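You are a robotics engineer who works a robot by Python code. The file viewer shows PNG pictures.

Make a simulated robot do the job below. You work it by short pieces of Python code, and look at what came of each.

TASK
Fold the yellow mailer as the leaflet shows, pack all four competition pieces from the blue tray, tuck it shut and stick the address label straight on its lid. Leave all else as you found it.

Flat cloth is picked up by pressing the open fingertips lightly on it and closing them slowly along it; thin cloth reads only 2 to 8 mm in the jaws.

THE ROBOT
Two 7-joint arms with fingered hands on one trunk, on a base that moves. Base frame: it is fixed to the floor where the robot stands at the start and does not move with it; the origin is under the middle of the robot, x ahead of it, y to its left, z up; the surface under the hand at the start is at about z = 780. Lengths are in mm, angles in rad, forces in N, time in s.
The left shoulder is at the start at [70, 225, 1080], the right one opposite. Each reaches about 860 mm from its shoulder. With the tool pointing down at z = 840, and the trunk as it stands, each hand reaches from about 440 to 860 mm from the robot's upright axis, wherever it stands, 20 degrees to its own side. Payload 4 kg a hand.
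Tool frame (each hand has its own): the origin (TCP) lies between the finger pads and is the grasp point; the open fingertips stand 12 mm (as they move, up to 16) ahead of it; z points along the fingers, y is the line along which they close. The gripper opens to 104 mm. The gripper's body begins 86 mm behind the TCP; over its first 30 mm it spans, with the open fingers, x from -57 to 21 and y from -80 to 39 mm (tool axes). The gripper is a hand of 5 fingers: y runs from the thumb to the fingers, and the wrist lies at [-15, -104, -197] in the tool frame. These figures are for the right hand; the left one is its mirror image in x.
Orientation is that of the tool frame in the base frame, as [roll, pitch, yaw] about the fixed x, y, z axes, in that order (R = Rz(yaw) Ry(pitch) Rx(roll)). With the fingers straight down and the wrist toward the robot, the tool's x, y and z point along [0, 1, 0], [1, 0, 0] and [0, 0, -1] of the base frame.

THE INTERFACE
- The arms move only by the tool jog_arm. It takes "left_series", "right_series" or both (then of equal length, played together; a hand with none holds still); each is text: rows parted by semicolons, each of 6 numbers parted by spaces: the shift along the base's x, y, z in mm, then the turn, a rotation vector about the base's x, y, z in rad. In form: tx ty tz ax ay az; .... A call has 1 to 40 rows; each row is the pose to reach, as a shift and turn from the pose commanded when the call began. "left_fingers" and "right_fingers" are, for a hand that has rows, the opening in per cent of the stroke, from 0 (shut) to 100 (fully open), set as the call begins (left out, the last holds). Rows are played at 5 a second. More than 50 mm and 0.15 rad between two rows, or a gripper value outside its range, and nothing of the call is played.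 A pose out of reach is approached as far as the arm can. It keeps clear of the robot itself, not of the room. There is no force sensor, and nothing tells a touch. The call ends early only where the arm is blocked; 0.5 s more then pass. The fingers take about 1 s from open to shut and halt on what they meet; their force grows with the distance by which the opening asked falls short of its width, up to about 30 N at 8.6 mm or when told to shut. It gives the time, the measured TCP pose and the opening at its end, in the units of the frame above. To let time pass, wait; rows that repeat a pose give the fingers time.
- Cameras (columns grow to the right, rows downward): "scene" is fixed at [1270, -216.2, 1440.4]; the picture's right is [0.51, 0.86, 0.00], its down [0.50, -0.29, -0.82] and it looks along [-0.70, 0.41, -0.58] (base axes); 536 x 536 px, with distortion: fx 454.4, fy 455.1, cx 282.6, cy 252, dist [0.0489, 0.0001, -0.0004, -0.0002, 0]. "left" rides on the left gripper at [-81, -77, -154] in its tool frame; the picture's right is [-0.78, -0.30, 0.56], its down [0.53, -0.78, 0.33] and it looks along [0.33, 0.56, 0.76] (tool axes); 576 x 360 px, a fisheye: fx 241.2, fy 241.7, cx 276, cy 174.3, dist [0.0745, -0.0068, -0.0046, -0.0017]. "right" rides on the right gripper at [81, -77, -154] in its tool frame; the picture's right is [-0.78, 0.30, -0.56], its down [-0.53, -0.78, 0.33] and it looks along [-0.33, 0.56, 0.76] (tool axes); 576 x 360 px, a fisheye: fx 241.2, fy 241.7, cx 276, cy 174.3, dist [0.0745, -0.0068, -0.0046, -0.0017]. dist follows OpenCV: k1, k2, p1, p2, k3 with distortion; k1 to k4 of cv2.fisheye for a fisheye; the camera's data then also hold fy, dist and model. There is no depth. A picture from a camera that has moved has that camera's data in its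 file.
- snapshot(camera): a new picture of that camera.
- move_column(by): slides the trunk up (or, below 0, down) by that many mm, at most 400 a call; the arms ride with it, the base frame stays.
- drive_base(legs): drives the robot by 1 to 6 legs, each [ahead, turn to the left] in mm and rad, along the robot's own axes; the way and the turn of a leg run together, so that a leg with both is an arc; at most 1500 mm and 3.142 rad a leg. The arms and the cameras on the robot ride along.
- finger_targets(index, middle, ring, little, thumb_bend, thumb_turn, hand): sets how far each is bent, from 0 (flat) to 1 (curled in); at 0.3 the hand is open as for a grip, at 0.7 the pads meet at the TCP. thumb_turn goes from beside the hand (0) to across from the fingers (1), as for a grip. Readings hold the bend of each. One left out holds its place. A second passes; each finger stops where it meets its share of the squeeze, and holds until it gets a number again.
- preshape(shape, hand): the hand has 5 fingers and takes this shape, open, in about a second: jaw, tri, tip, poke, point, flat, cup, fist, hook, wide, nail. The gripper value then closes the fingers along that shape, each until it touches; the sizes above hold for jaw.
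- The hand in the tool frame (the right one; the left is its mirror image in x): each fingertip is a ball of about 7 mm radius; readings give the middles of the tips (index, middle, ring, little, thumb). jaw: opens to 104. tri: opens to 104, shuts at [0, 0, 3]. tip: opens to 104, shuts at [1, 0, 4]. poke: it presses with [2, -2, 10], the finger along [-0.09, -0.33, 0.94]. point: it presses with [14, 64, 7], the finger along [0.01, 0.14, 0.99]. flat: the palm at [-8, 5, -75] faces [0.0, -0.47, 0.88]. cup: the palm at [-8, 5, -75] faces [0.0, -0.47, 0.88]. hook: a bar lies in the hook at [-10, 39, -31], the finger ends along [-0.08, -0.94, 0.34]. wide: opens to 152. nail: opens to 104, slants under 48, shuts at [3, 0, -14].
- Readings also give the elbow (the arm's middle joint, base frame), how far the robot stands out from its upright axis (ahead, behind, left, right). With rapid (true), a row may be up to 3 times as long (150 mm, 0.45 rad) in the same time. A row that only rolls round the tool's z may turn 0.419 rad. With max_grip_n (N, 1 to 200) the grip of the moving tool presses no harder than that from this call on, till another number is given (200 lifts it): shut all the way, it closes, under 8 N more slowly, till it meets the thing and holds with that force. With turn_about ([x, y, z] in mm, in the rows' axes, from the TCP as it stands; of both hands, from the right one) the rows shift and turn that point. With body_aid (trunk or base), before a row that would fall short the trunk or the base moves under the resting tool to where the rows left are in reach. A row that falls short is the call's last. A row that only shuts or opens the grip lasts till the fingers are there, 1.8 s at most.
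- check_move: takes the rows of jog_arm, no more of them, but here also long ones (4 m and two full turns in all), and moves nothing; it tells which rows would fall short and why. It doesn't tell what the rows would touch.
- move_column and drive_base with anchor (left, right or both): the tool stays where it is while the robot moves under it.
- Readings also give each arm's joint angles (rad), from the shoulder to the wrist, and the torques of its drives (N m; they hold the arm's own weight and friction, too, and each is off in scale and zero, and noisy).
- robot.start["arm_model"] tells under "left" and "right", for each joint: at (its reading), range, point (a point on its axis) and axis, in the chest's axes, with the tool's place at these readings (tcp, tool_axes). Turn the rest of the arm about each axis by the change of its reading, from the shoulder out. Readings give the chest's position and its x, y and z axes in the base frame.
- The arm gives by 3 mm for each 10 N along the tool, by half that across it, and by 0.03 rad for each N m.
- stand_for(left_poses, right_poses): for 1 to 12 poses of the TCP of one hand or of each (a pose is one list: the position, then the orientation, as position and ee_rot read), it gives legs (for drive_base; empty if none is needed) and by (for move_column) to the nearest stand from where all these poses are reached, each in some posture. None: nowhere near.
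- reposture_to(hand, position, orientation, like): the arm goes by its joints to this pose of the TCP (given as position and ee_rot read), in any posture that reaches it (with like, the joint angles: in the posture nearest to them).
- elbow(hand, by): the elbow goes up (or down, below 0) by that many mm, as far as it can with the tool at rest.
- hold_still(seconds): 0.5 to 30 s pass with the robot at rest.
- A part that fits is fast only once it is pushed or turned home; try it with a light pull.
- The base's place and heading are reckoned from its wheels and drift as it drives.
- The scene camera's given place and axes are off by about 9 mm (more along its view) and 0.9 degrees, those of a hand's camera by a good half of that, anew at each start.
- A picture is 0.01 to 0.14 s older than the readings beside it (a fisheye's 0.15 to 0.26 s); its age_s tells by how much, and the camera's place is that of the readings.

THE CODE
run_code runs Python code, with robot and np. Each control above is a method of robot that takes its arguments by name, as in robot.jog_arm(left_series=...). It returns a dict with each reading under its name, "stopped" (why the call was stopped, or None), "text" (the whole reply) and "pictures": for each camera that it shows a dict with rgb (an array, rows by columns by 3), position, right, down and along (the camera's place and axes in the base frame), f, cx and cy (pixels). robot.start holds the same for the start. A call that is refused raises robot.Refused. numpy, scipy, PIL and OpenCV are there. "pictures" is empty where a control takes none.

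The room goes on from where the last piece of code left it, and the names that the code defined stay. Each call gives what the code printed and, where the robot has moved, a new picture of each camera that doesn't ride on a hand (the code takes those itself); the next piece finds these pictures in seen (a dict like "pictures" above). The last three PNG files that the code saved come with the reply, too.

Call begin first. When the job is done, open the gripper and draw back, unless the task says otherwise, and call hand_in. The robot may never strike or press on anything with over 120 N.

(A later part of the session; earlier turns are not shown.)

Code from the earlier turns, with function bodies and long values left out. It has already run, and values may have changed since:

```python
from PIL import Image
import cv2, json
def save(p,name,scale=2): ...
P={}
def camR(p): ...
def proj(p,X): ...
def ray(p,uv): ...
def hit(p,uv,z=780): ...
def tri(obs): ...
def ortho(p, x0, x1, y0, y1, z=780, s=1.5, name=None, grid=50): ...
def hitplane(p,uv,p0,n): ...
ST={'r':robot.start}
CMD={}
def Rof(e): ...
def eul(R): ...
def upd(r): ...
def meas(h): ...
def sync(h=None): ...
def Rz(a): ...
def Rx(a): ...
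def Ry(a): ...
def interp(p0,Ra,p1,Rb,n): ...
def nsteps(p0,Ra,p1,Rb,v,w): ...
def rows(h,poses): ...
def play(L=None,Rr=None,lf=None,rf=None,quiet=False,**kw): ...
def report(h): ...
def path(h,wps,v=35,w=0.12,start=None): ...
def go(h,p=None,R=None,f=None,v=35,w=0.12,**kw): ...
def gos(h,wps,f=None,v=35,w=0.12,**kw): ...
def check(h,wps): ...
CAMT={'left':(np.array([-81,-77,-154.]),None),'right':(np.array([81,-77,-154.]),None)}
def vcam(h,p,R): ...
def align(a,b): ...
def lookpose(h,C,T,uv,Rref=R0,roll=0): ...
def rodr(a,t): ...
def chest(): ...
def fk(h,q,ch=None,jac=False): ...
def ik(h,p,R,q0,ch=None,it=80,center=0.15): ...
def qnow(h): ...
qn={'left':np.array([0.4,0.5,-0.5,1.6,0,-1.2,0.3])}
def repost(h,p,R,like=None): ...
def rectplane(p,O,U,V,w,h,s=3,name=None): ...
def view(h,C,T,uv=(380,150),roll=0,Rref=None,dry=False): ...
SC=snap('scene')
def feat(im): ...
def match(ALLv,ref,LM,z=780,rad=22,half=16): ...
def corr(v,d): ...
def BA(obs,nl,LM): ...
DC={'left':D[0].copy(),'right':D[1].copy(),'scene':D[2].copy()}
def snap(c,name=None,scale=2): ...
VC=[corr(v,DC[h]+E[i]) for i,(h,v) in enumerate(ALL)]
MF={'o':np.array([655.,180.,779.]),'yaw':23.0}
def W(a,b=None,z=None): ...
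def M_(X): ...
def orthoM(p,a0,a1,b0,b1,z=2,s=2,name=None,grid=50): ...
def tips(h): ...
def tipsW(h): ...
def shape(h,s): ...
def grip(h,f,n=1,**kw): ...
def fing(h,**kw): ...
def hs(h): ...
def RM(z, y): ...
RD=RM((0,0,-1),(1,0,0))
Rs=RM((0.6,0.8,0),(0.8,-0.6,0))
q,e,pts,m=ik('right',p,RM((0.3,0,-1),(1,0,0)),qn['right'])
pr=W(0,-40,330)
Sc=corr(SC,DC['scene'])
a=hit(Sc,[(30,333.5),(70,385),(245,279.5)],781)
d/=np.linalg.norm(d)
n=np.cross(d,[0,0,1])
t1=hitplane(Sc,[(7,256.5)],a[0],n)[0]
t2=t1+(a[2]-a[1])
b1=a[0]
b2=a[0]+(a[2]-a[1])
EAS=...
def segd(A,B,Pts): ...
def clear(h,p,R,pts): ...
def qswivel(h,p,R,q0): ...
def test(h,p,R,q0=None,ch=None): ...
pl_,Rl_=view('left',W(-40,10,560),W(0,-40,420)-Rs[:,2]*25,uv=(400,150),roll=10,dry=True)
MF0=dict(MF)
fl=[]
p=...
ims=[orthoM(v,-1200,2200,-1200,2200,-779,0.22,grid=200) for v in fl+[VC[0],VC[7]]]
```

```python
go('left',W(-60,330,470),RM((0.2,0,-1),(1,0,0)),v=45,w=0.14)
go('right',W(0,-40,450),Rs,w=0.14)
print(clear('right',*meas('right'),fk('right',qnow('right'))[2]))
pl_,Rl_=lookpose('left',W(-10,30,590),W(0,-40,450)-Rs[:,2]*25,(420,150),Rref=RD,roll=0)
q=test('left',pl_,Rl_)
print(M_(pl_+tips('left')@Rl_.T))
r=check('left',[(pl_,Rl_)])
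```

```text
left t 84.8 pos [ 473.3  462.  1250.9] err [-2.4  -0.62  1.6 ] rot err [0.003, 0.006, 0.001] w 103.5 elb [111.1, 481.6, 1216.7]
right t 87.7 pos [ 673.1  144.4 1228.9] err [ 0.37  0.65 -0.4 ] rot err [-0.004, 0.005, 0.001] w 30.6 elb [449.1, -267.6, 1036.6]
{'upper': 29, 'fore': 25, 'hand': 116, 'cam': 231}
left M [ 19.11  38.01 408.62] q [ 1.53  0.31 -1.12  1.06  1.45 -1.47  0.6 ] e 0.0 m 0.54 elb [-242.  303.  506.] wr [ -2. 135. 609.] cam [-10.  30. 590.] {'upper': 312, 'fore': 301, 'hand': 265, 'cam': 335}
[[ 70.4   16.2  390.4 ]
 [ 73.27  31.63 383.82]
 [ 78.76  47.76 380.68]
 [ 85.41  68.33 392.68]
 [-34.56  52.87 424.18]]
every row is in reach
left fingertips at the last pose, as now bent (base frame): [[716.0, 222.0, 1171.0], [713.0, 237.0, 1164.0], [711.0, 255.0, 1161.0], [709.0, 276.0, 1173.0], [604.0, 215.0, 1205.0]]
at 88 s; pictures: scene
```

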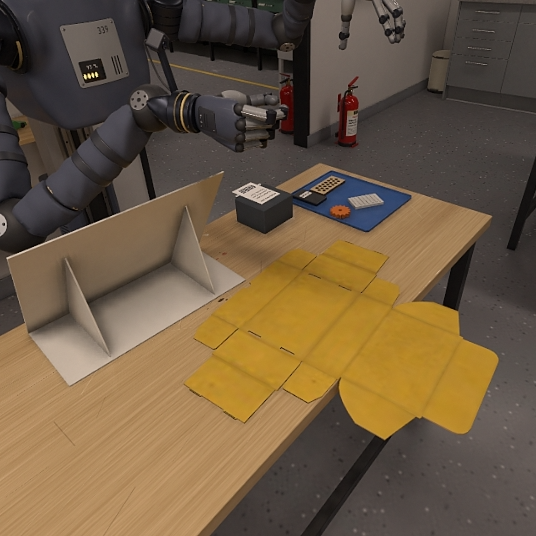

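```python
r=upd(robot.elbow(hand='right',by=120)); print(r['right_elbow'],r['stopped'])
go('left',pl_+Rz(22.5)@np.array([0,20,10.]),Rl_)
def sideview(cam,h,name=None,x=0,s=6,y0=-70,y1=80,z0=-90,z1=25):
    p,R=meas(h); O=p+R@np.array([x,y0,z0]); im=np.ascontiguousarray(rectplane(cam,O,R[:,1],R[:,2],y1-y0,z1-z0,s))
    for t in tips(h)[[0,4]]: cv2.circle(im,(int((t[1]-y0)*s),int((t[2]-z0)*s)),7*s,(255,0,0),1)
    if name: Image.fromarray(im).save(name)
    return im
upd(robot.hold_still(seconds=0.5))
v=snap('left','left.png'); sideview(v,'right','s1.png'); hs('right')
```

```text
[525.1, -322.7, 1148.8] None
left t 91.4 pos [ 652.8  239.2 1198. ] err [-0.07 -2.4   0.08] rot err [-0.002, -0.001, 0.002] w 103.5 elb [327.4, 346.5, 1240.7]
right nail 30.6 [0.7, 0.93, 0.95, 0.96, 0.5, 1.0] [[2.0, 23.2, -13.3], [-9.4, -3.5, -46.9], [-25.3, -8.3, -54.9], [-35.9, -8.3, -61.2], [1.2, -22.9, -15.3]]
at 92 s; pictures: scene, left.png, s1.png
```

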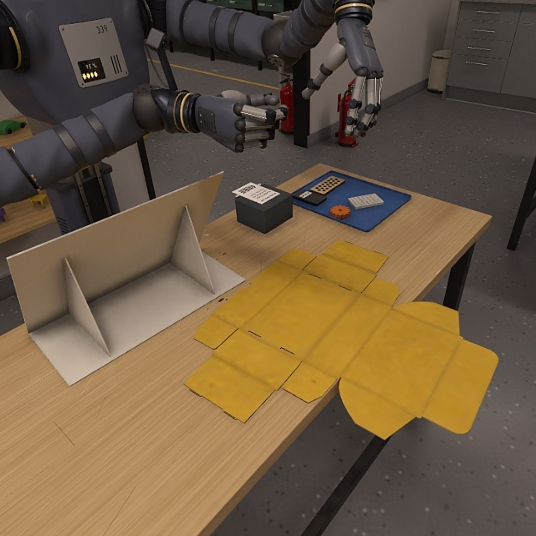

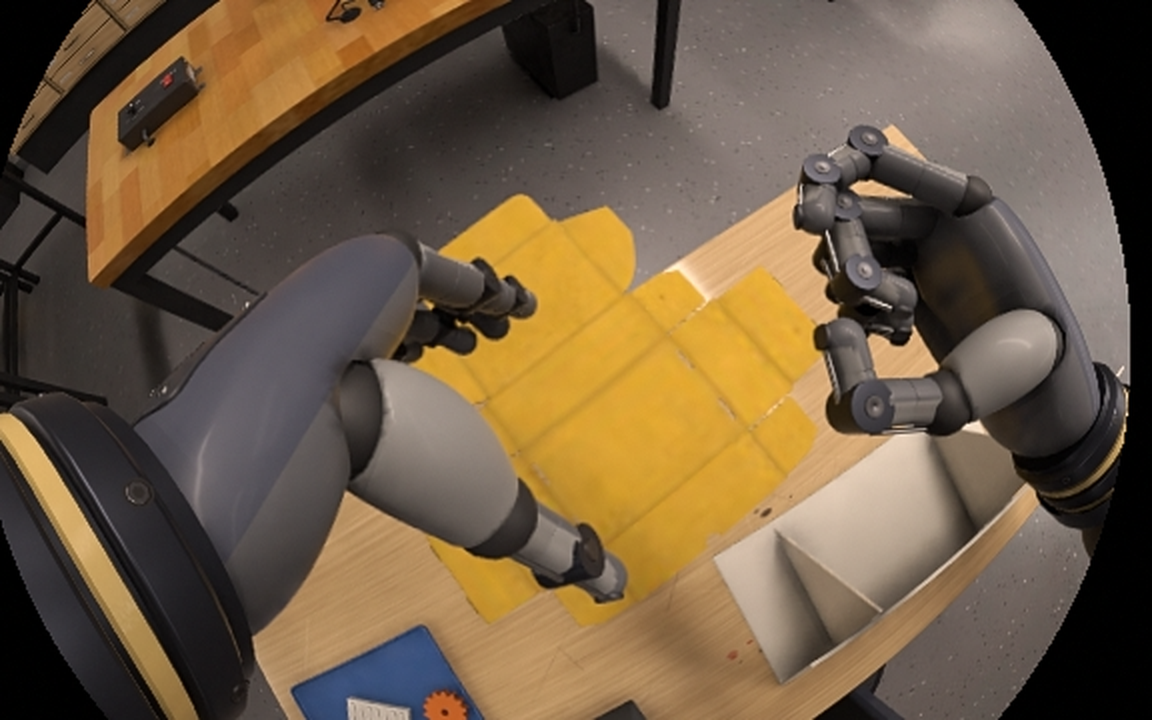

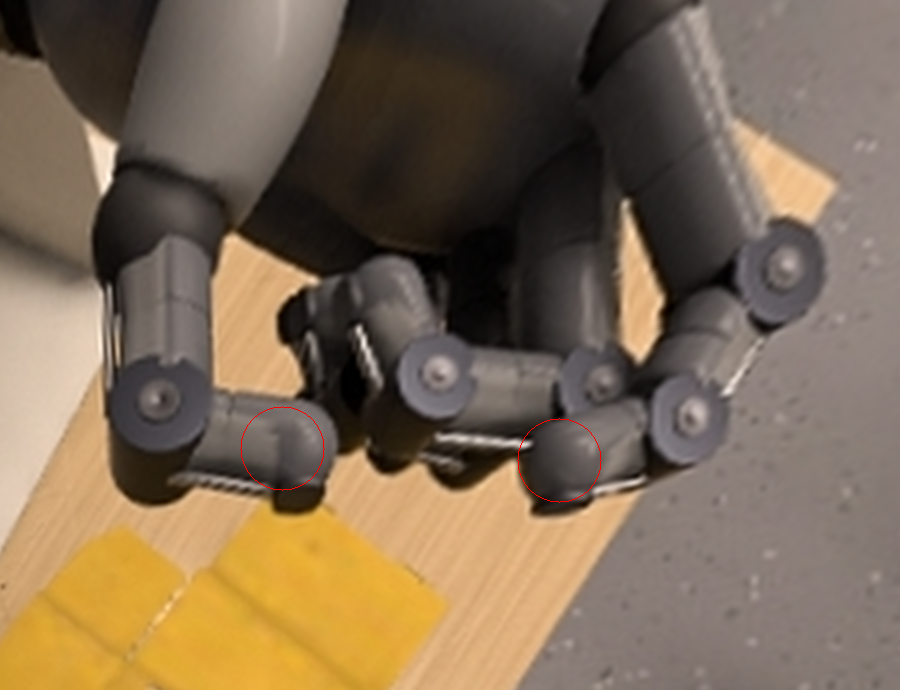

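```python
v2=v
X,e=tri([(fl[0],(573/2,367/2)),(fl[1],(1043/2,128/2)),(v2,(88/2,277/2))]); print('desk corner',M_(X),X[2],e)
zd=X[2]
print('desk edge',M_(hit(fl[0],[(700/2,280/2),(900/2,150/2),(1055/2,62/2)],zd)),M_(hit(v2,[(300/2,90/2),(480/2,8/2)],zd)))
print('monitor foot',M_(hit(fl[0],[(838/2,168/2),(906/2,124/2)],zd)))
print('legs',M_(hit(fl[0],[(706/2,505/2)],0)),M_(hit(v2,[(660/2,108/2),(555/2,98/2),(598/2,80/2)],0)),M_(hit(fl[1],[(705/2,468/2),(877/2,274/2)],0)))
print('table corners',M_(hit(Sc,[(640/2,326/2),(984/2,432/2),(410/2,1066/2),(0,667/2)],779)),M_(hit(v2,[(892/2,125/2)],779)))
print(ST['r']['robot x, y, heading'],M_(np.r_[ST['r']['robot x, y, heading'][:2],0]))
```

```text
desk corner [992.42 771.76 -43.64] 735.6583683445091 [array([ 0.2, -0.4]), array([-1.1, -0.9]), array([1.2, 0.4])]
desk edge [[1000.45  343.12  -43.64]
 [ 962.   -300.22  -43.64]
 [ 845.52 -844.64  -43.64]] [[ 966.19   96.25  -43.64]
 [ 856.97 -309.77  -43.64]]
monitor foot [[1099.28 -169.8   -43.64]
 [1080.51 -418.85  -43.64]]
legs [[ 985.72  739.96 -779.3 ]] [[ 856.19 -878.96 -779.3 ]
 [1146.68 -617.65 -779.3 ]
 [1113.11 -797.3  -779.3 ]] [[ 151.1  1768.33 -779.3 ]
 [1318.59 1686.42 -779.3 ]]
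table corners [[-377.07  664.92   -0.3 ]
 [ 216.68  620.34   -0.3 ]
 [ 141.95 -437.74   -0.3 ]
 [-474.84 -407.47   -0.3 ]] [[ 113.45 -665.36   -0.3 ]]
[81.9, -68.3, 0.404] [-627.     -9.81 -779.3 ]
at 92 s; pictures: none, as the robot has not moved
```

```python
go('left',W(-40,300,470),RM((0.4,0,-1),(1,0,0)),v=45,w=0.14)
r=upd(robot.move_column(by=120)); sync()
r=upd(robot.drive_base(legs=[[-210,0]])); sync(); print(r['stopped'],r['robot x, y, heading'])
qT=np.array([0.05,0.12,-0.15,2.0,-0.1,-0.6,1.2])
for h in ['right','left']:
    p,R,pts=fk(h,qT); print(M_(p),M_(pts[3]),M_(p+R@CAMT[h][0]))
    repost(h,p,R,qT)
print(ST['r']['stands out'])
```

```text
left t 93.6 pos [ 505.7  441.5 1252.8] err [ 0.04 -1.06  3.5 ] rot err [0.0, -0.001, -0.005] w 103.5 elb [115.0, 479.4, 1206.5]
None [-113.7, -156.0, 0.404]
[-241.27 -158.58  384.98] [-735.8  -272.92  300.86] [-400.18 -156.42  491.05]
right [496.1, -57.7, 1164.2] [0.042, 0.11, -0.141, 2.002, -0.086, -0.59, 1.178] [77.8, -353.0, 1078.7]
[-241.81  144.93  386.2 ] [-738.62  249.53  302.49] [-396.8   133.91  484.51]
left [378.5, 221.1, 1166.1] [0.487, 0.784, -0.93, 2.0, -0.513, -0.895, 2.375] [-112.5, 330.6, 1193.9]
[656.0, 270.0, 524.0, 314.0]
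at 103 s; pictures: scene
```

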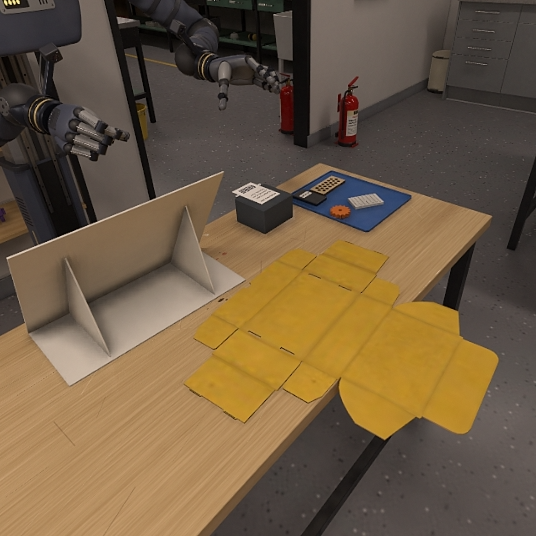

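```python
r=upd(robot.elbow(hand='left',by=-120)); print(r['left_elbow'],r['stands out'])
up=np.array([0,0,70.])-Rz(23)@np.array([40,0,0])
play(L=path('left',[(CMD['left'][0]+up,None)]),Rr=path('right',[(CMD['right'][0]+up,None)]))
print(ST['r']['stands out'])
def baseM():
    x,y,hd=ST['r']['robot x, y, heading']; m=(np.array([x,y,0])-MF0['o'])@Rz(MF0['yaw']); return m[0],m[1],np.degrees(hd)-MF0['yaw']
def wrap(d): return (d+180)%360-180
def drive(legs):
    r=upd(robot.drive_base(legs=[[float(a),float(np.radians(b))] for a,b in legs])); sync()
    print('drive',r['stopped'],np.round(baseM(),1),r['stands out']); return r
def driveto(a,b,back=False):
    a0,b0,h0=baseM(); ang=np.degrees(np.arctan2(b-b0,a-a0)); d=np.hypot(a-a0,b-b0)
    if back: ang+=180; d=-d
    return drive([(0,wrap(ang-h0)),(d,0)])
driveto(-750,1180)
drive([(0,wrap(-4.2-baseM()[2]))])
snap('left','left.png');snap('right','right.png');
```

```text
[-123.3, 133.2, 1080.4] [656.0, 270.0, 324.0, 314.0]
left t 105.7 pos [ 342.2  206.7 1236.6] err [0.52 1.23 0.5 ] rot err [0.001, 0.002, 0.0] w 103.5 elb [-127.9, 164.0, 1084.7]
right t 105.7 pos [ 459.9  -76.5 1235.5] err [ 0.62 -3.17  1.3 ] rot err [0.0, 0.002, 0.001] w 30.6 elb [102.8, -382.2, 1087.4]
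[617.0, 270.0, 356.0, 360.0]
drive None [-791.7 1197.8   88.3] [618.0, 270.0, 360.0, 359.0]
drive None [-792.1 1200.6   -6.5] [616.0, 270.0, 360.0, 359.0]
at 120 s; pictures: scene, left.png, right.png
```

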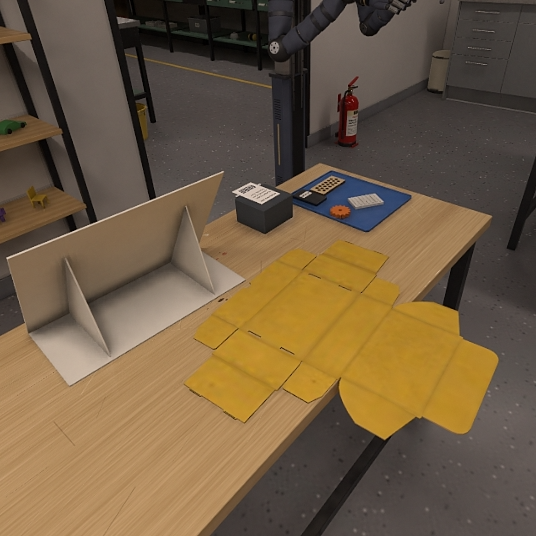

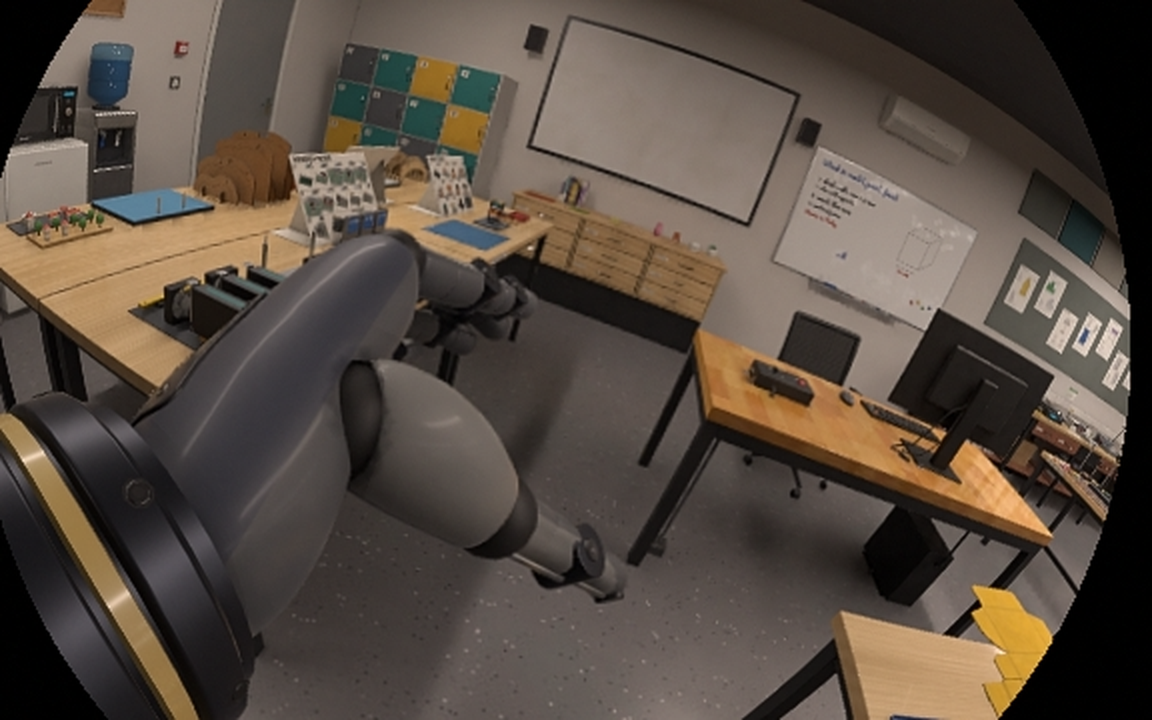

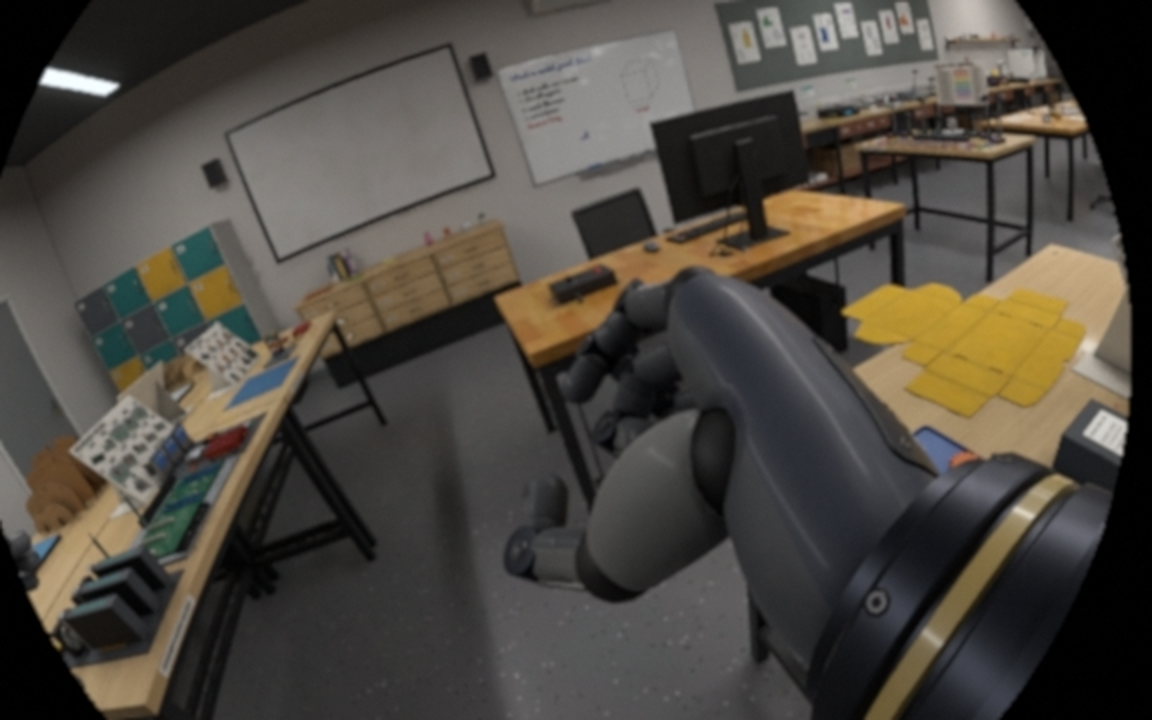

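```python
print(M_(hit(P['left'],[(840/2,612/2)],779)),M_(hit(P['left'],[(711/2,407/2)],738)),M_(hit(P['left'],[(634/2,565/2)],0)))
driveto(630,1100)
drive([(0,wrap(-93-baseM()[2])*0.975)])
snap('left','left.png');snap('right','right.png');
```

```text
[[177.   639.13  -0.3 ]] [[944.37 766.87 -41.3 ]] [[ 947.67  723.13 -779.3 ]]
drive None [ 704.3 1101.4   -3.6] [617.0, 270.0, 360.0, 359.0]
drive None [ 704.4 1102.6  -94.1] [616.0, 270.0, 359.0, 358.0]
at 132 s; pictures: scene, left.png, right.png
```

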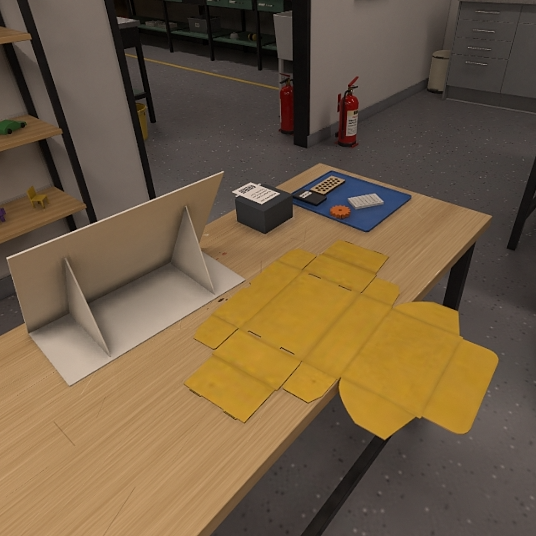

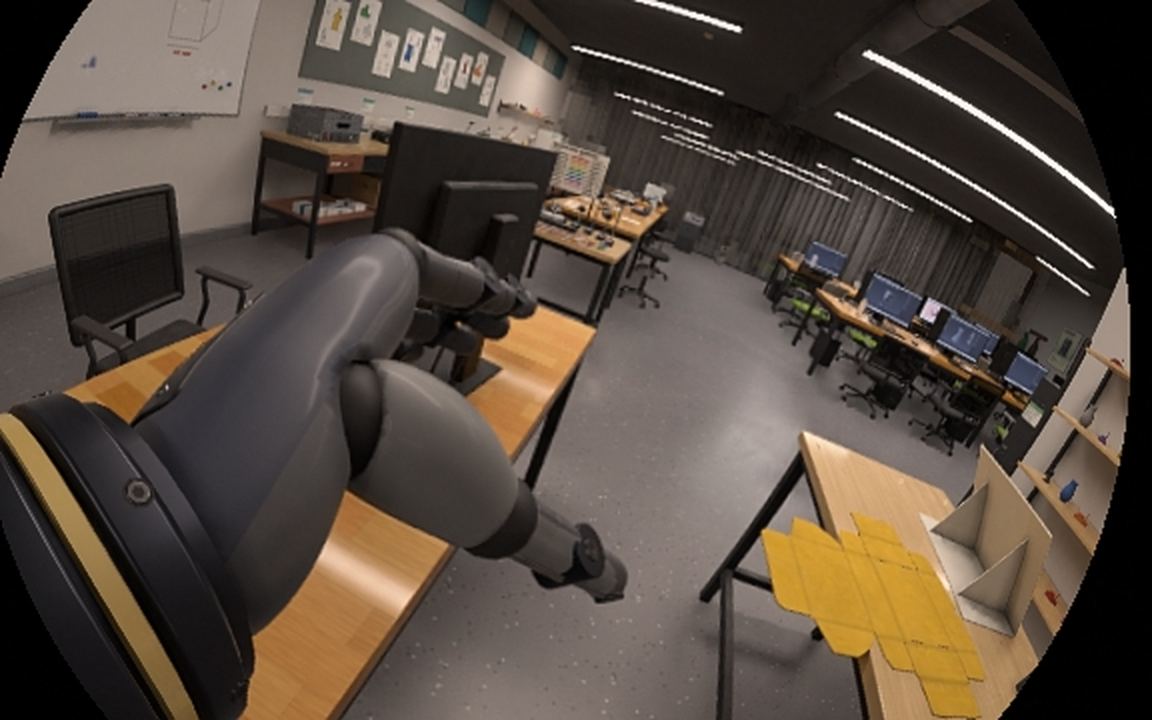

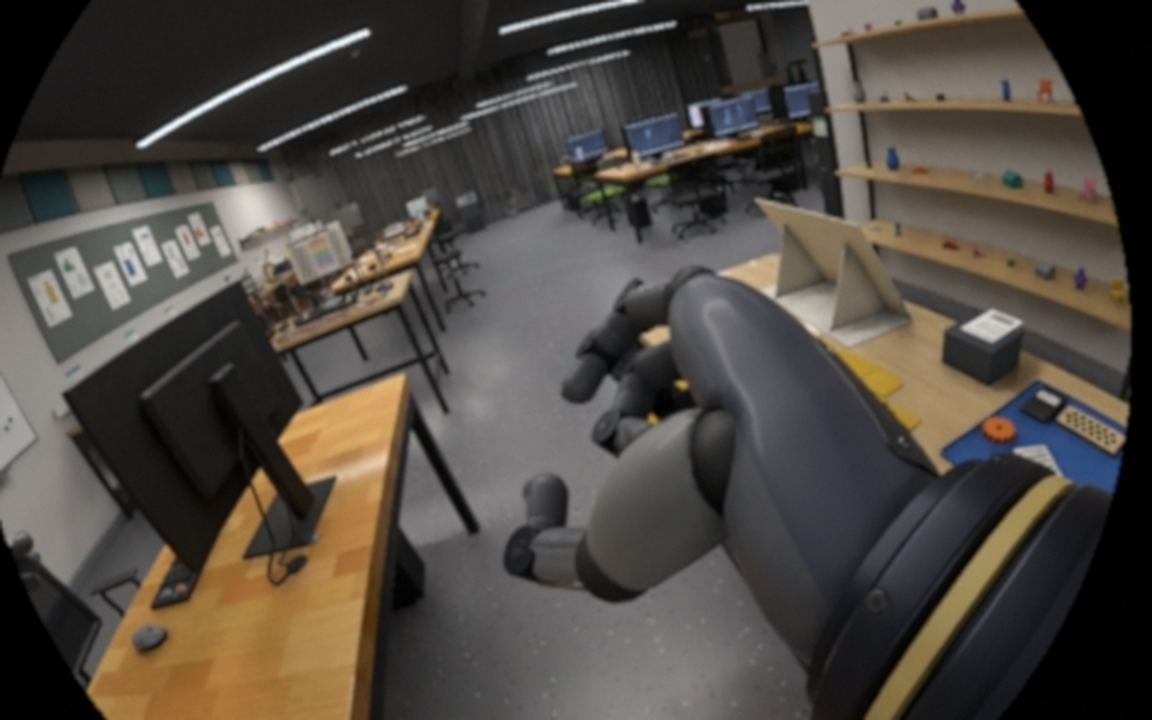

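```python
pl=P['left']
print('desk edge',M_(hit(pl,[(597/2,328/2),(455/2,545/2),(328/2,715/2)],738)))
print('table',M_(hit(pl,[(805/2,432/2),(880/2,712/2)],779)))
print('tuck',M_(hit(pl,[(763/2,532/2),(778/2,605/2)],781)))
print('easel',M_(hit(pl,[(921/2,514/2),(960/2,618/2)],781)))
print('legs',M_(hit(pl,[(705/2,600/2)],0)),M_(hit(P['right'],[(473/2,531/2)],0)))
orthoM(pl,-400,1200,-900,700,0,0.6,'o.png',grid=100);
```

```text
desk edge [[ 750.27 -975.9   -41.3 ]
 [ 881.34  172.69  -41.3 ]
 [ 929.09  491.57  -41.3 ]]
table [[  31.2  -625.17   -0.3 ]
 [ 165.23  318.29   -0.3 ]]
tuck [[323.51 -61.44   1.7 ]
 [332.14 129.16   1.7 ]]
easel [[-303.39 -345.72    1.7 ]
 [-198.76   61.79    1.7 ]]
legs [[   0.31 -583.21 -779.3 ]] [[ 794.56 -883.33 -779.3 ]]
at 132 s; pictures: o.png
```

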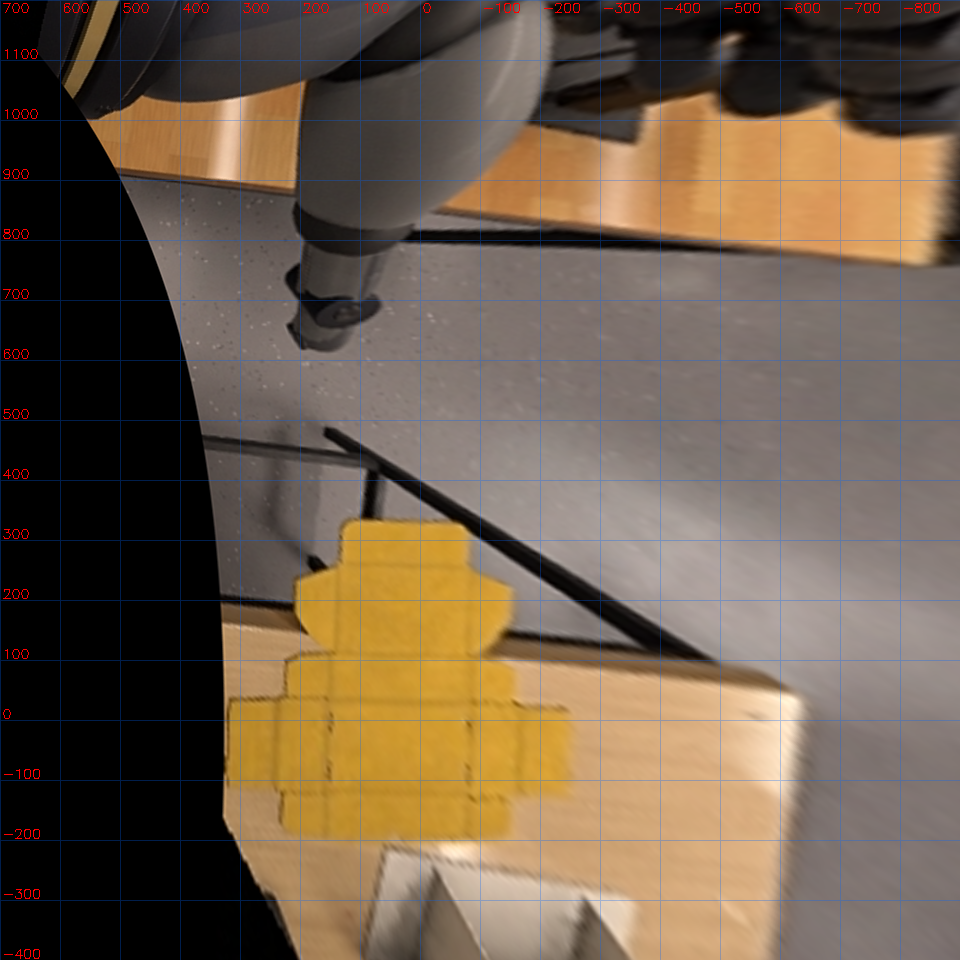

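```python
def driveto(a,b,back=False):
    a0,b0,h0=baseM(); ang=np.degrees(np.arctan2(b-b0,a-a0)); d=np.hypot(a-a0,b-b0)
    if back: ang+=180; d=-d
    return drive([(0,wrap(ang-h0)*0.975),(d/1.045,0)])
driveto(595,720)
driveto(565,380)
pl=snap('left','left.png')
orthoM(pl,-400,1200,-900,700,0,0.6,'o.png',grid=100);
```

```text
drive None [ 597.5  731.8 -106.3] [614.0, 270.0, 359.0, 359.0]
drive None [565.7 390.3 -95.1] [616.0, 270.0, 359.0, 358.0]
at 138 s; pictures: scene, left.png, o.png
```

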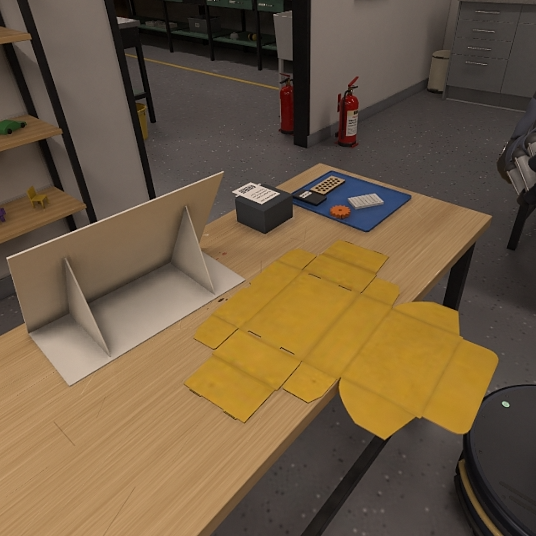

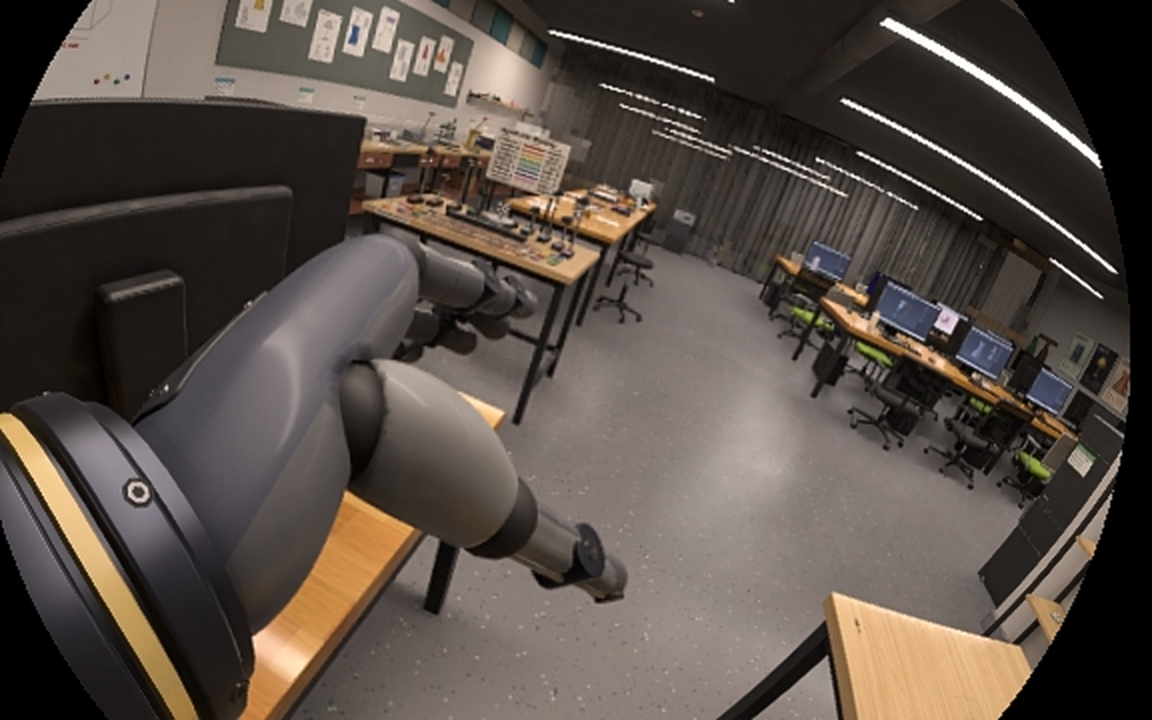

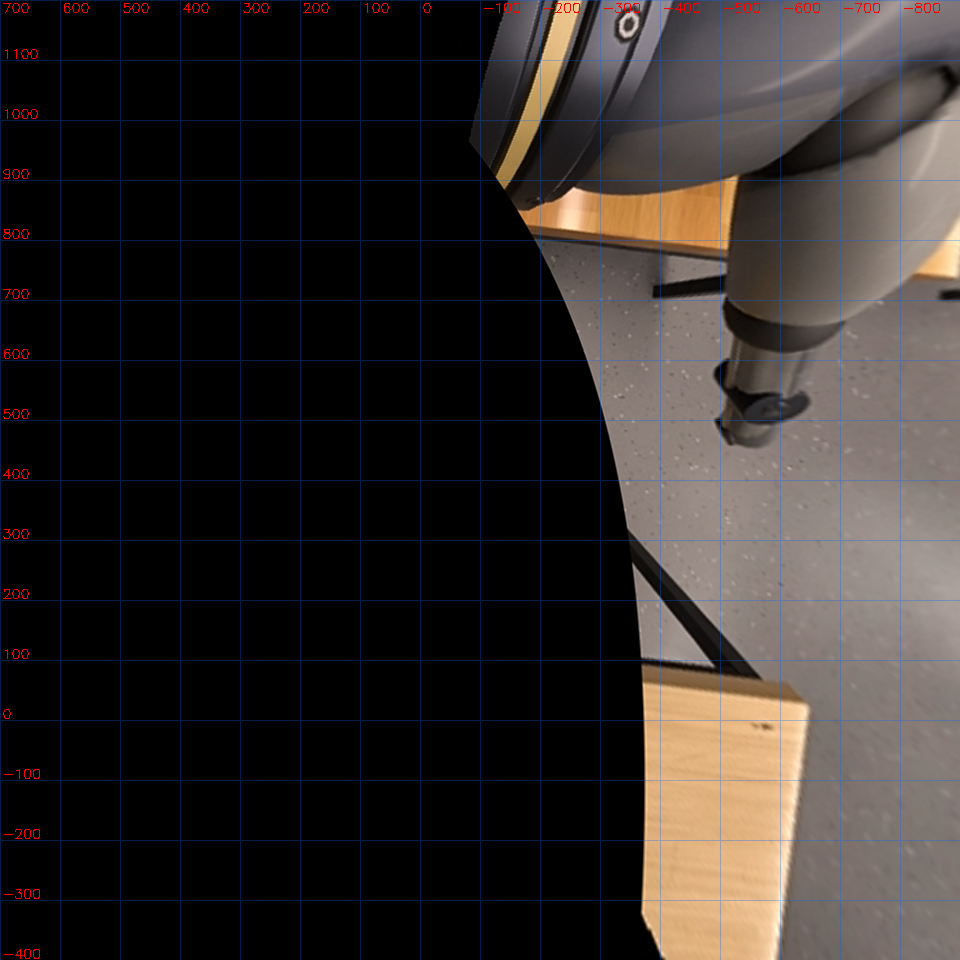

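```python
driveto(530,50)
drive([(0,wrap(-184-baseM()[2])*0.975)])
```

```text
drive None [530.3  53.3 -96.1] [614.0, 270.0, 359.0, 358.0]
drive None [ 528.4   55.3 -182.8] [616.0, 270.0, 359.0, 358.0]
at 145 s; pictures: scene
```

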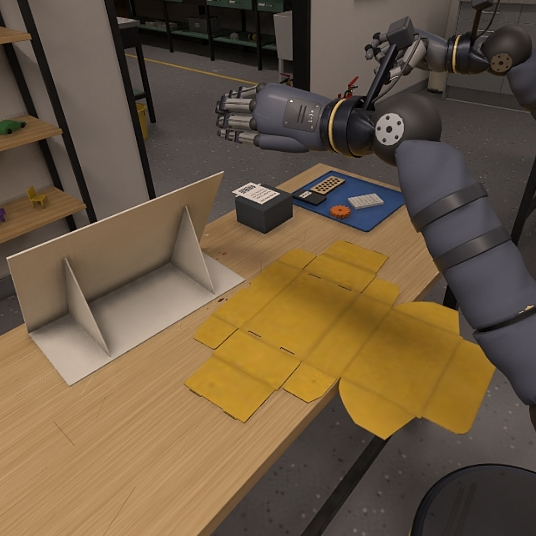

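```python
EAS0=EAS.copy()
MF['o']=MF0['o']+Rz(MF0['yaw'])@np.array([-50,40,0.]); MF['yaw']=MF0['yaw']+180-3
RD=RM((0,0,-1),(1,0,0)); RF=RM((0.3,0,-1),(1,0,0))
print(M_(chest()[0]))
def both(lp,rp,lR=None,rR=None,v=40,w=0.13,lf=None,rf=None,**kw):
    n=max(nsteps(*CMD[h],np.array(p,float),CMD[h][1] if R is None else R,v,w) for h,p,R in (('left',lp,lR),('right',rp,rR)))
    return play(L=interp(*CMD['left'],np.array(lp,float),CMD['left'][1] if lR is None else lR,n),Rr=interp(*CMD['right'],np.array(rp,float),CMD['right'][1] if rR is None else rR,n),lf=lf,rf=rf,**kw)
both(W(-20,220,400),W(-20,-260,400),RF,RF)
r=upd(robot.move_column(by=-120)); sync()
V2=[]
for C,T,roll in [((-130,60,380),(-20,0,0),30),((-100,100,300),(0,30,0),0)]:
    v=view('left',W(*C),W(*T),roll=roll)
    if v: V2.append(v)
Image.fromarray(np.hstack([orthoM(v,-400,250,-310,310,2,1.2) for v in V2])).save('o.png')
```

```text
[-578.48  -41.99  626.7 ]
left t 148.3 pos [ 687.7   -0.8 1177.6] err [-0.51  1.38 -1.7 ] rot err [-0.002, -0.003, 0.004] w 103.5 elb [1099.5, -61.9, 1201.7]
right t 148.3 pos [ 527.   449.7 1179.8] err [-0.98 -0.58  0.5 ] rot err [-0.001, 0.001, 0.0] w 30.6 elb [787.9, 759.6, 1186.4]
view [ 665.68  107.99 1009.23] ik 0.0 0.61 elb [ 993.07  -67.66 1150.72] wr [ 739.39   97.5  1220.17]
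left t 152.1 pos [ 666.7  105.8 1008.4] err [ 1.02 -2.19 -0.83] rot err [0.005, -0.002, -0.002] w 103.5 elb [993.1, -34.0, 1093.1]
view [683.04  68.82 913.68] ik 0.0 0.72 elb [1060.59  -42.71 1071.07] wr [ 767.94   49.2  1119.71]
left t 153.9 pos [685.7  66.7 913. ] err [ 2.66 -2.12 -0.68] rot err [0.006, 0.003, -0.001] w 103.5 elb [1064.8, -22.6, 1052.6]
at 154 s; pictures: scene, o.png
```

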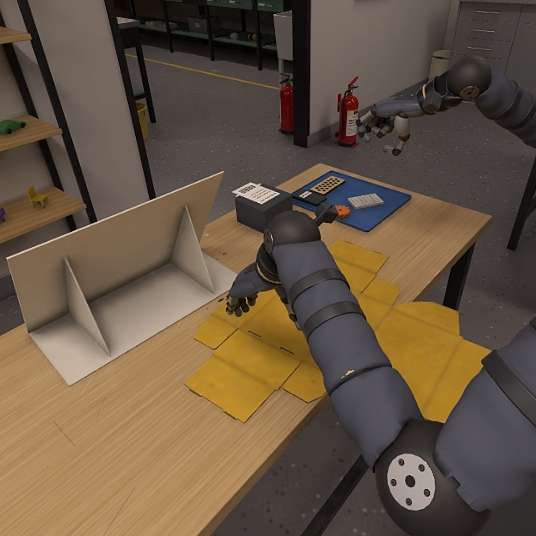

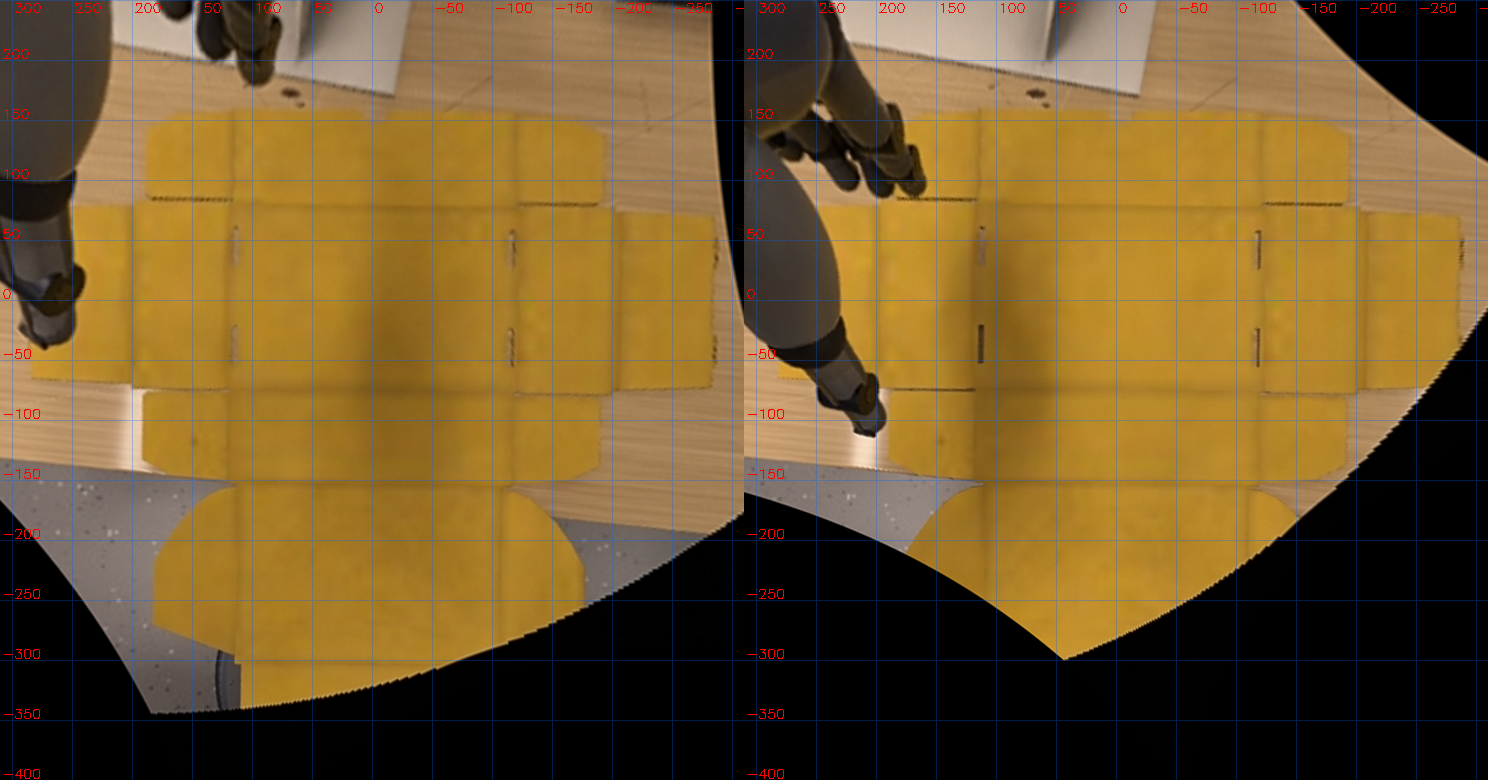

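```python
MFold={'o':MF0['o'].copy(),'yaw':MF0['yaw']+180}
def old2M(X): return (np.array(X,float)-MFold['o'])@Rz(MFold['yaw'])
def camToM(c,F):
    d=dict(c); Rm=Rz(F['yaw']); d['position']=(c['position']-F['o'])@Rm
    d['right'],d['down'],d['along']=camR(c)@Rm; return d
def camFromM(c):
    d=dict(c); Rm=Rz(MF['yaw']); d['position']=W(c['position'])
    d['right'],d['down'],d['along']=camR(c)@Rm.T; return d
ScM=camToM(corr(SC,DC['scene']),MFold); EASM=old2M(EAS0)
REF=[camToM(v,MFold) for v in VC]
def snap(c,name=None,scale=2):
    raw=robot.snapshot(camera=c)['pictures'][c]
    if c=='scene': p=camFromM(ScM); p['rgb']=raw['rgb']
    else: p=corr(raw,DC[c]); p['tcp']=meas(c)
    P[c]=p
    if name: save(p,name,scale)
    return p
def rigid2(A,B):
    ca,cb=A.mean(0),B.mean(0); H=(A-ca).T@(B-cb); th=np.arctan2(H[0,1]-H[1,0],H[0,0]+H[1,1])
    R=np.array([[np.cos(th),-np.sin(th)],[np.sin(th),np.cos(th)]]); t=cb-R@ca
    return np.degrees(th),t,np.linalg.norm(A@R.T+t-B,axis=1)
def register(views,LMs,ref=4,rad=10,half=14,apply=True):
    global EAS
    A=[];B=[];s=2
    Fr=feat(orthoM(camFromM(REF[ref]),-420,420,-420,420,1.5,s,grid=0))
    for v in views:
        F=feat(orthoM(v,-420,420,-420,420,1.5,s,grid=0))
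        for a,b in LMs:
            u=int((420-b)*s); w=int((420-a)*s); hh=half*s; rr=rad*s
            res=cv2.matchTemplate(F[w-hh-rr:w+hh+rr+1,u-hh-rr:u+hh+rr+1],Fr[w-hh:w+hh+1,u-hh:u+hh+1],cv2.TM_CCOEFF_NORMED)
            _,mx,_,loc=cv2.minMaxLoc(res)
            if mx>0.8: A.append((a,b)); B.append((a-(loc[1]-rr)/s,b-(loc[0]-rr)/s))
    A=np.array(A,float);B=np.array(B,float)
    for k in range(3):
        th,t,e=rigid2(A,B); keep=e<max(2.5,2*np.median(e)); A,B=A[keep],B[keep]
    print('reg',len(A),th,t,e.round(1))
    if apply: MF['o']=W(t[0],t[1],0); MF['yaw']+=th; EAS=W(EASM)
register(V2,[(170,-15),(168,70),(135,-190),(135,190),(-135,-190),(-135,190),(-158,115),(-158,-115),(75,-283),(78,-195),(42,115),(-42,115),(42,-115),(-42,-115),(150,0),(-280,180),(-78,-195)])
RD=RM((0,0,-1),(1,0,0)); RF=RM((0.3,0,-1),(1,0,0))
print(M_(chest()[0]),MF)
```

```text
reg 12 -1.5139561738332783 [ 2.4 -0.1] [1.3 0.7 1.  0.1 1.1 1.2 1.5 0.8 1.3 2.  0.9 2. ]
[-578.77  -58.    506.7 ] {'o': array([593.62, 197.82, 779.3 ]), 'yaw': np.float64(197.98604382616674)}
at 154 s; pictures: none, as the robot has not moved
```

```python
# box frame: u toward the lid (back), v = z x u ; B pose in M
BX={'o':np.array([0.,0.,0.]),'yaw':181.1}
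def BM(x): return BX['o']+np.array(x,float)@Rz(BX['yaw']).T
def MB(x): return (np.array(x,float)-BX['o'])@Rz(BX['yaw'])
def BW(*x): return W(BM(x if len(x)==3 else x[0]))
def WB(X): return MB(M_(X))
def RB(z,y): return RM(Rz(BX['yaw'])@np.array(z,float),Rz(BX['yaw'])@np.array(y,float))
HZ=0.9
PAN={} # name: parent, hinge point, outward dir, polygon (flat coords)
PAN['floor']=(None,None,None,[(-77.5,-121),(77.5,-121),(77.5,121),(-77.5,121)])
PAN['front']=('floor',(-77.5,0),(-1,0),[(-77.5,-118.5),(-155.5,-118.5),(-155.5,-11),(-145,0),(-155.5,11),(-155.5,118.5),(-77.5,118.5)])
PAN['back']=('floor',(77.5,0),(1,0),[(77.5,-118.5),(157,-118.5),(157,118.5),(77.5,118.5)])
PAN['lid']=('back',(157,0),(1,0),[(157,-111),(306.5,-111),(306.5,111),(157,111)])
PAN['tuck']=('lid',(306.5,0),(1,0),[(306.5,-106),(362,-106),(374,-101),(379.5,-88),(379.5,88),(374,101),(362,106),(306.5,106)])
for s,k in ((1,'P'),(-1,'N')):
    PAN['fear'+k]=('front',(0,118.5*s),(0,s),[(-80,118.5*s),(-80,190.5*s),(-137,190.5*s),(-150,168*s),(-153,118.5*s)])
    PAN['bear'+k]=('back',(0,118.5*s),(0,s),[(80,118.5*s),(80,190.5*s),(137,190.5*s),(151,168*s),(154,118.5*s)])
    PAN['side'+k]=('floor',(0,121*s),(0,s),[(-77.5,121*s),(-77.5,199*s),(77.5,199*s),(77.5,121*s)])
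    PAN['spine'+k]=('side'+k,(0,199*s),(0,s),[(-73,199*s),(-73,205*s),(73,205*s),(73,199*s)])
    PAN['inner'+k]=('spine'+k,(0,205*s),(0,s),[(-73,205*s),(-71,283*s),(71,283*s),(73,205*s)])
    PAN['wing'+k]=('lid',(0,111*s),(0,s),[(158,111*s),(164,130*s),(180,152*s),(200,168*s),(221,180*s),(276,180*s),(300,111*s)])
ANG={k:0. for k in PAN}
def panT(name,A):
    par,hp,od,poly=PAN[name]
    if par is None: return np.eye(3),np.zeros(3)
    Rp,tp=panT(par,A); o=np.array([od[0],od[1],0.]); ax=np.cross(o,[0,0,1.]); R=rodr(ax,np.radians(A.get(name,0))); h=np.array([hp[0],hp[1],HZ])
    return Rp@R,Rp@(h-R@h)+tp
def pp(name,u,v,n=0,A=None):
    R,t=panT(name,ANG if A is None else A); return R@np.array([u,v,HZ+n])+t
def polyB(name,A): R,t=panT(name,A); return np.c_[np.array(PAN[name][3],float),np.full(len(PAN[name][3]),HZ)]@R.T+t
def overlay(p,A=None,scale=2,name=None,crop=None,hands=(),gain=1.0,only=None):
    A=ANG if A is None else A
    im=np.ascontiguousarray(np.array(Image.fromarray(np.clip(p['rgb']*gain,0,255).astype(np.uint8)).resize((p['rgb'].shape[1]*scale,p['rgb'].shape[0]*scale),Image.LANCZOS)))
    def line(X,col):
        uv=proj(p,X)
        if (uv>-5000).all(): cv2.polylines(im,[((uv+0.5)*scale*8-4).astype(np.int32)],False,col,1,cv2.LINE_AA,3)
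    for k in (PAN if only is None else only):
        Q=BW(polyB(k,A))
        for i in range(len(Q)): line(np.linspace(Q[i],Q[(i+1)%len(Q)],8),(0,60,255))
    for h in hands:
        for a,b_,r,nm in caps(h,*meas(h)): line(np.linspace(a,b_,4),(255,0,0))
    if crop: im=im[crop[1]*scale:crop[3]*scale,crop[0]*scale:crop[2]*scale]
    if name: Image.fromarray(im).save(name)
    return im
def chain(base,tip,Ls,bulge,cpl):
    ch=tip-base; d=np.linalg.norm(ch); best=None
    for ph in np.linspace(0,2.0,41):
        ang=np.cumsum([0,ph,ph*cpl]); pts=np.cumsum(np.c_[np.cos(ang),np.sin(ang)]*np.array(Ls)[:,None],0)
        e=abs(np.linalg.norm(pts[-1])-d)
        if best is None or e<best[0]: best=(e,pts)
    pts=best[1]; e1=ch/d; e2=bulge-e1*(bulge@e1); e2/=np.linalg.norm(e2)
    c=pts[-1]/np.linalg.norm(pts[-1]); sc=d/np.linalg.norm(pts[-1])
    return [base]+[base+e1*(q@c)*sc+e2*abs(q[0]*c[1]-q[1]*c[0]) for q in pts]
_cc={}
def capsT(h,T=None):
    T=tips(h) if T is None else np.array(T,float); key=(h,T.round().tobytes())
    if key in _cc: return _cc[key]
    m=np.array([1 if h=='right' else -1,1,1.]); T=T*m; out=[]
    for i,(b_,Ls) in enumerate([((10,35,-87),(47,28,22)),((-10,38,-85),(48,30,22)),((-29,35,-87),(46,28,22)),((-47,28,-93),(38,23,20))]):
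        b_=np.array(b_,float); ch=T[i]-b_; c=chain(b_,T[i],Ls,np.array([0,ch[2],-ch[1]]),0.75)
        for j,r in enumerate((9.5,8,7.3)): out.append((c[j],c[j+1],r,'f%d%d'%(i,j)))
        out.append((np.array([b_[0]*0.6-6,-48,-132]),b_,15,'palm'))
    c=chain(np.array([6,-25,-108.]),T[4],(56,32,22),np.array([0.2,-1,0.3]),1.0)
    for j,r in enumerate((16,9.5,7.5)): out.append((c[j],c[j+1],r,'t%d'%j))
    out.append((np.array([-15,-104,-197.]),np.array([-15,-70,-152.]),42,'wrist'))
    out.append((np.array([20,-80,-165.]),np.array([78,-82,-162.]),10,'camarm'))
    out.append((np.array([81,-77,-154.]),np.array([86,-85,-165.]),24,'cam'))
    _cc[key]=[(a*m,b_*m,r,n) for a,b_,r,n in out]; return _cc[key]
def caps(h,p,R,T=None): return [(p+R@a,p+R@b_,r,n) for a,b_,r,n in capsT(h,T)]
def spheres(h,p,R,T=None,q=None,ch=None):
    C=caps(h,p,R,T)
    if q is not None:
        pts=fk(h,q,ch)[2]; C=C+[(pts[1],pts[3],55,'upper'),(pts[3],pts[5],46,'fore')]
    X=[];r_=[];nm=[]
    for a,b_,r,n in C:
        k=int(max(2,np.linalg.norm(b_-a)/(r*0.7)+1)); X.append(np.linspace(a,b_,k)); r_+=[r]*k; nm+=[n]*k
    return np.vstack(X),np.array(r_,float),np.array(nm)
from matplotlib.path import Path as _P
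```

```text
Traceback (most recent call last):
  File "code38", line 79, in <module>
    from matplotlib.path import Path as _P
ModuleNotFoundError: No module named 'matplotlib'
at 154 s; pictures: none, as the robot has not moved
```

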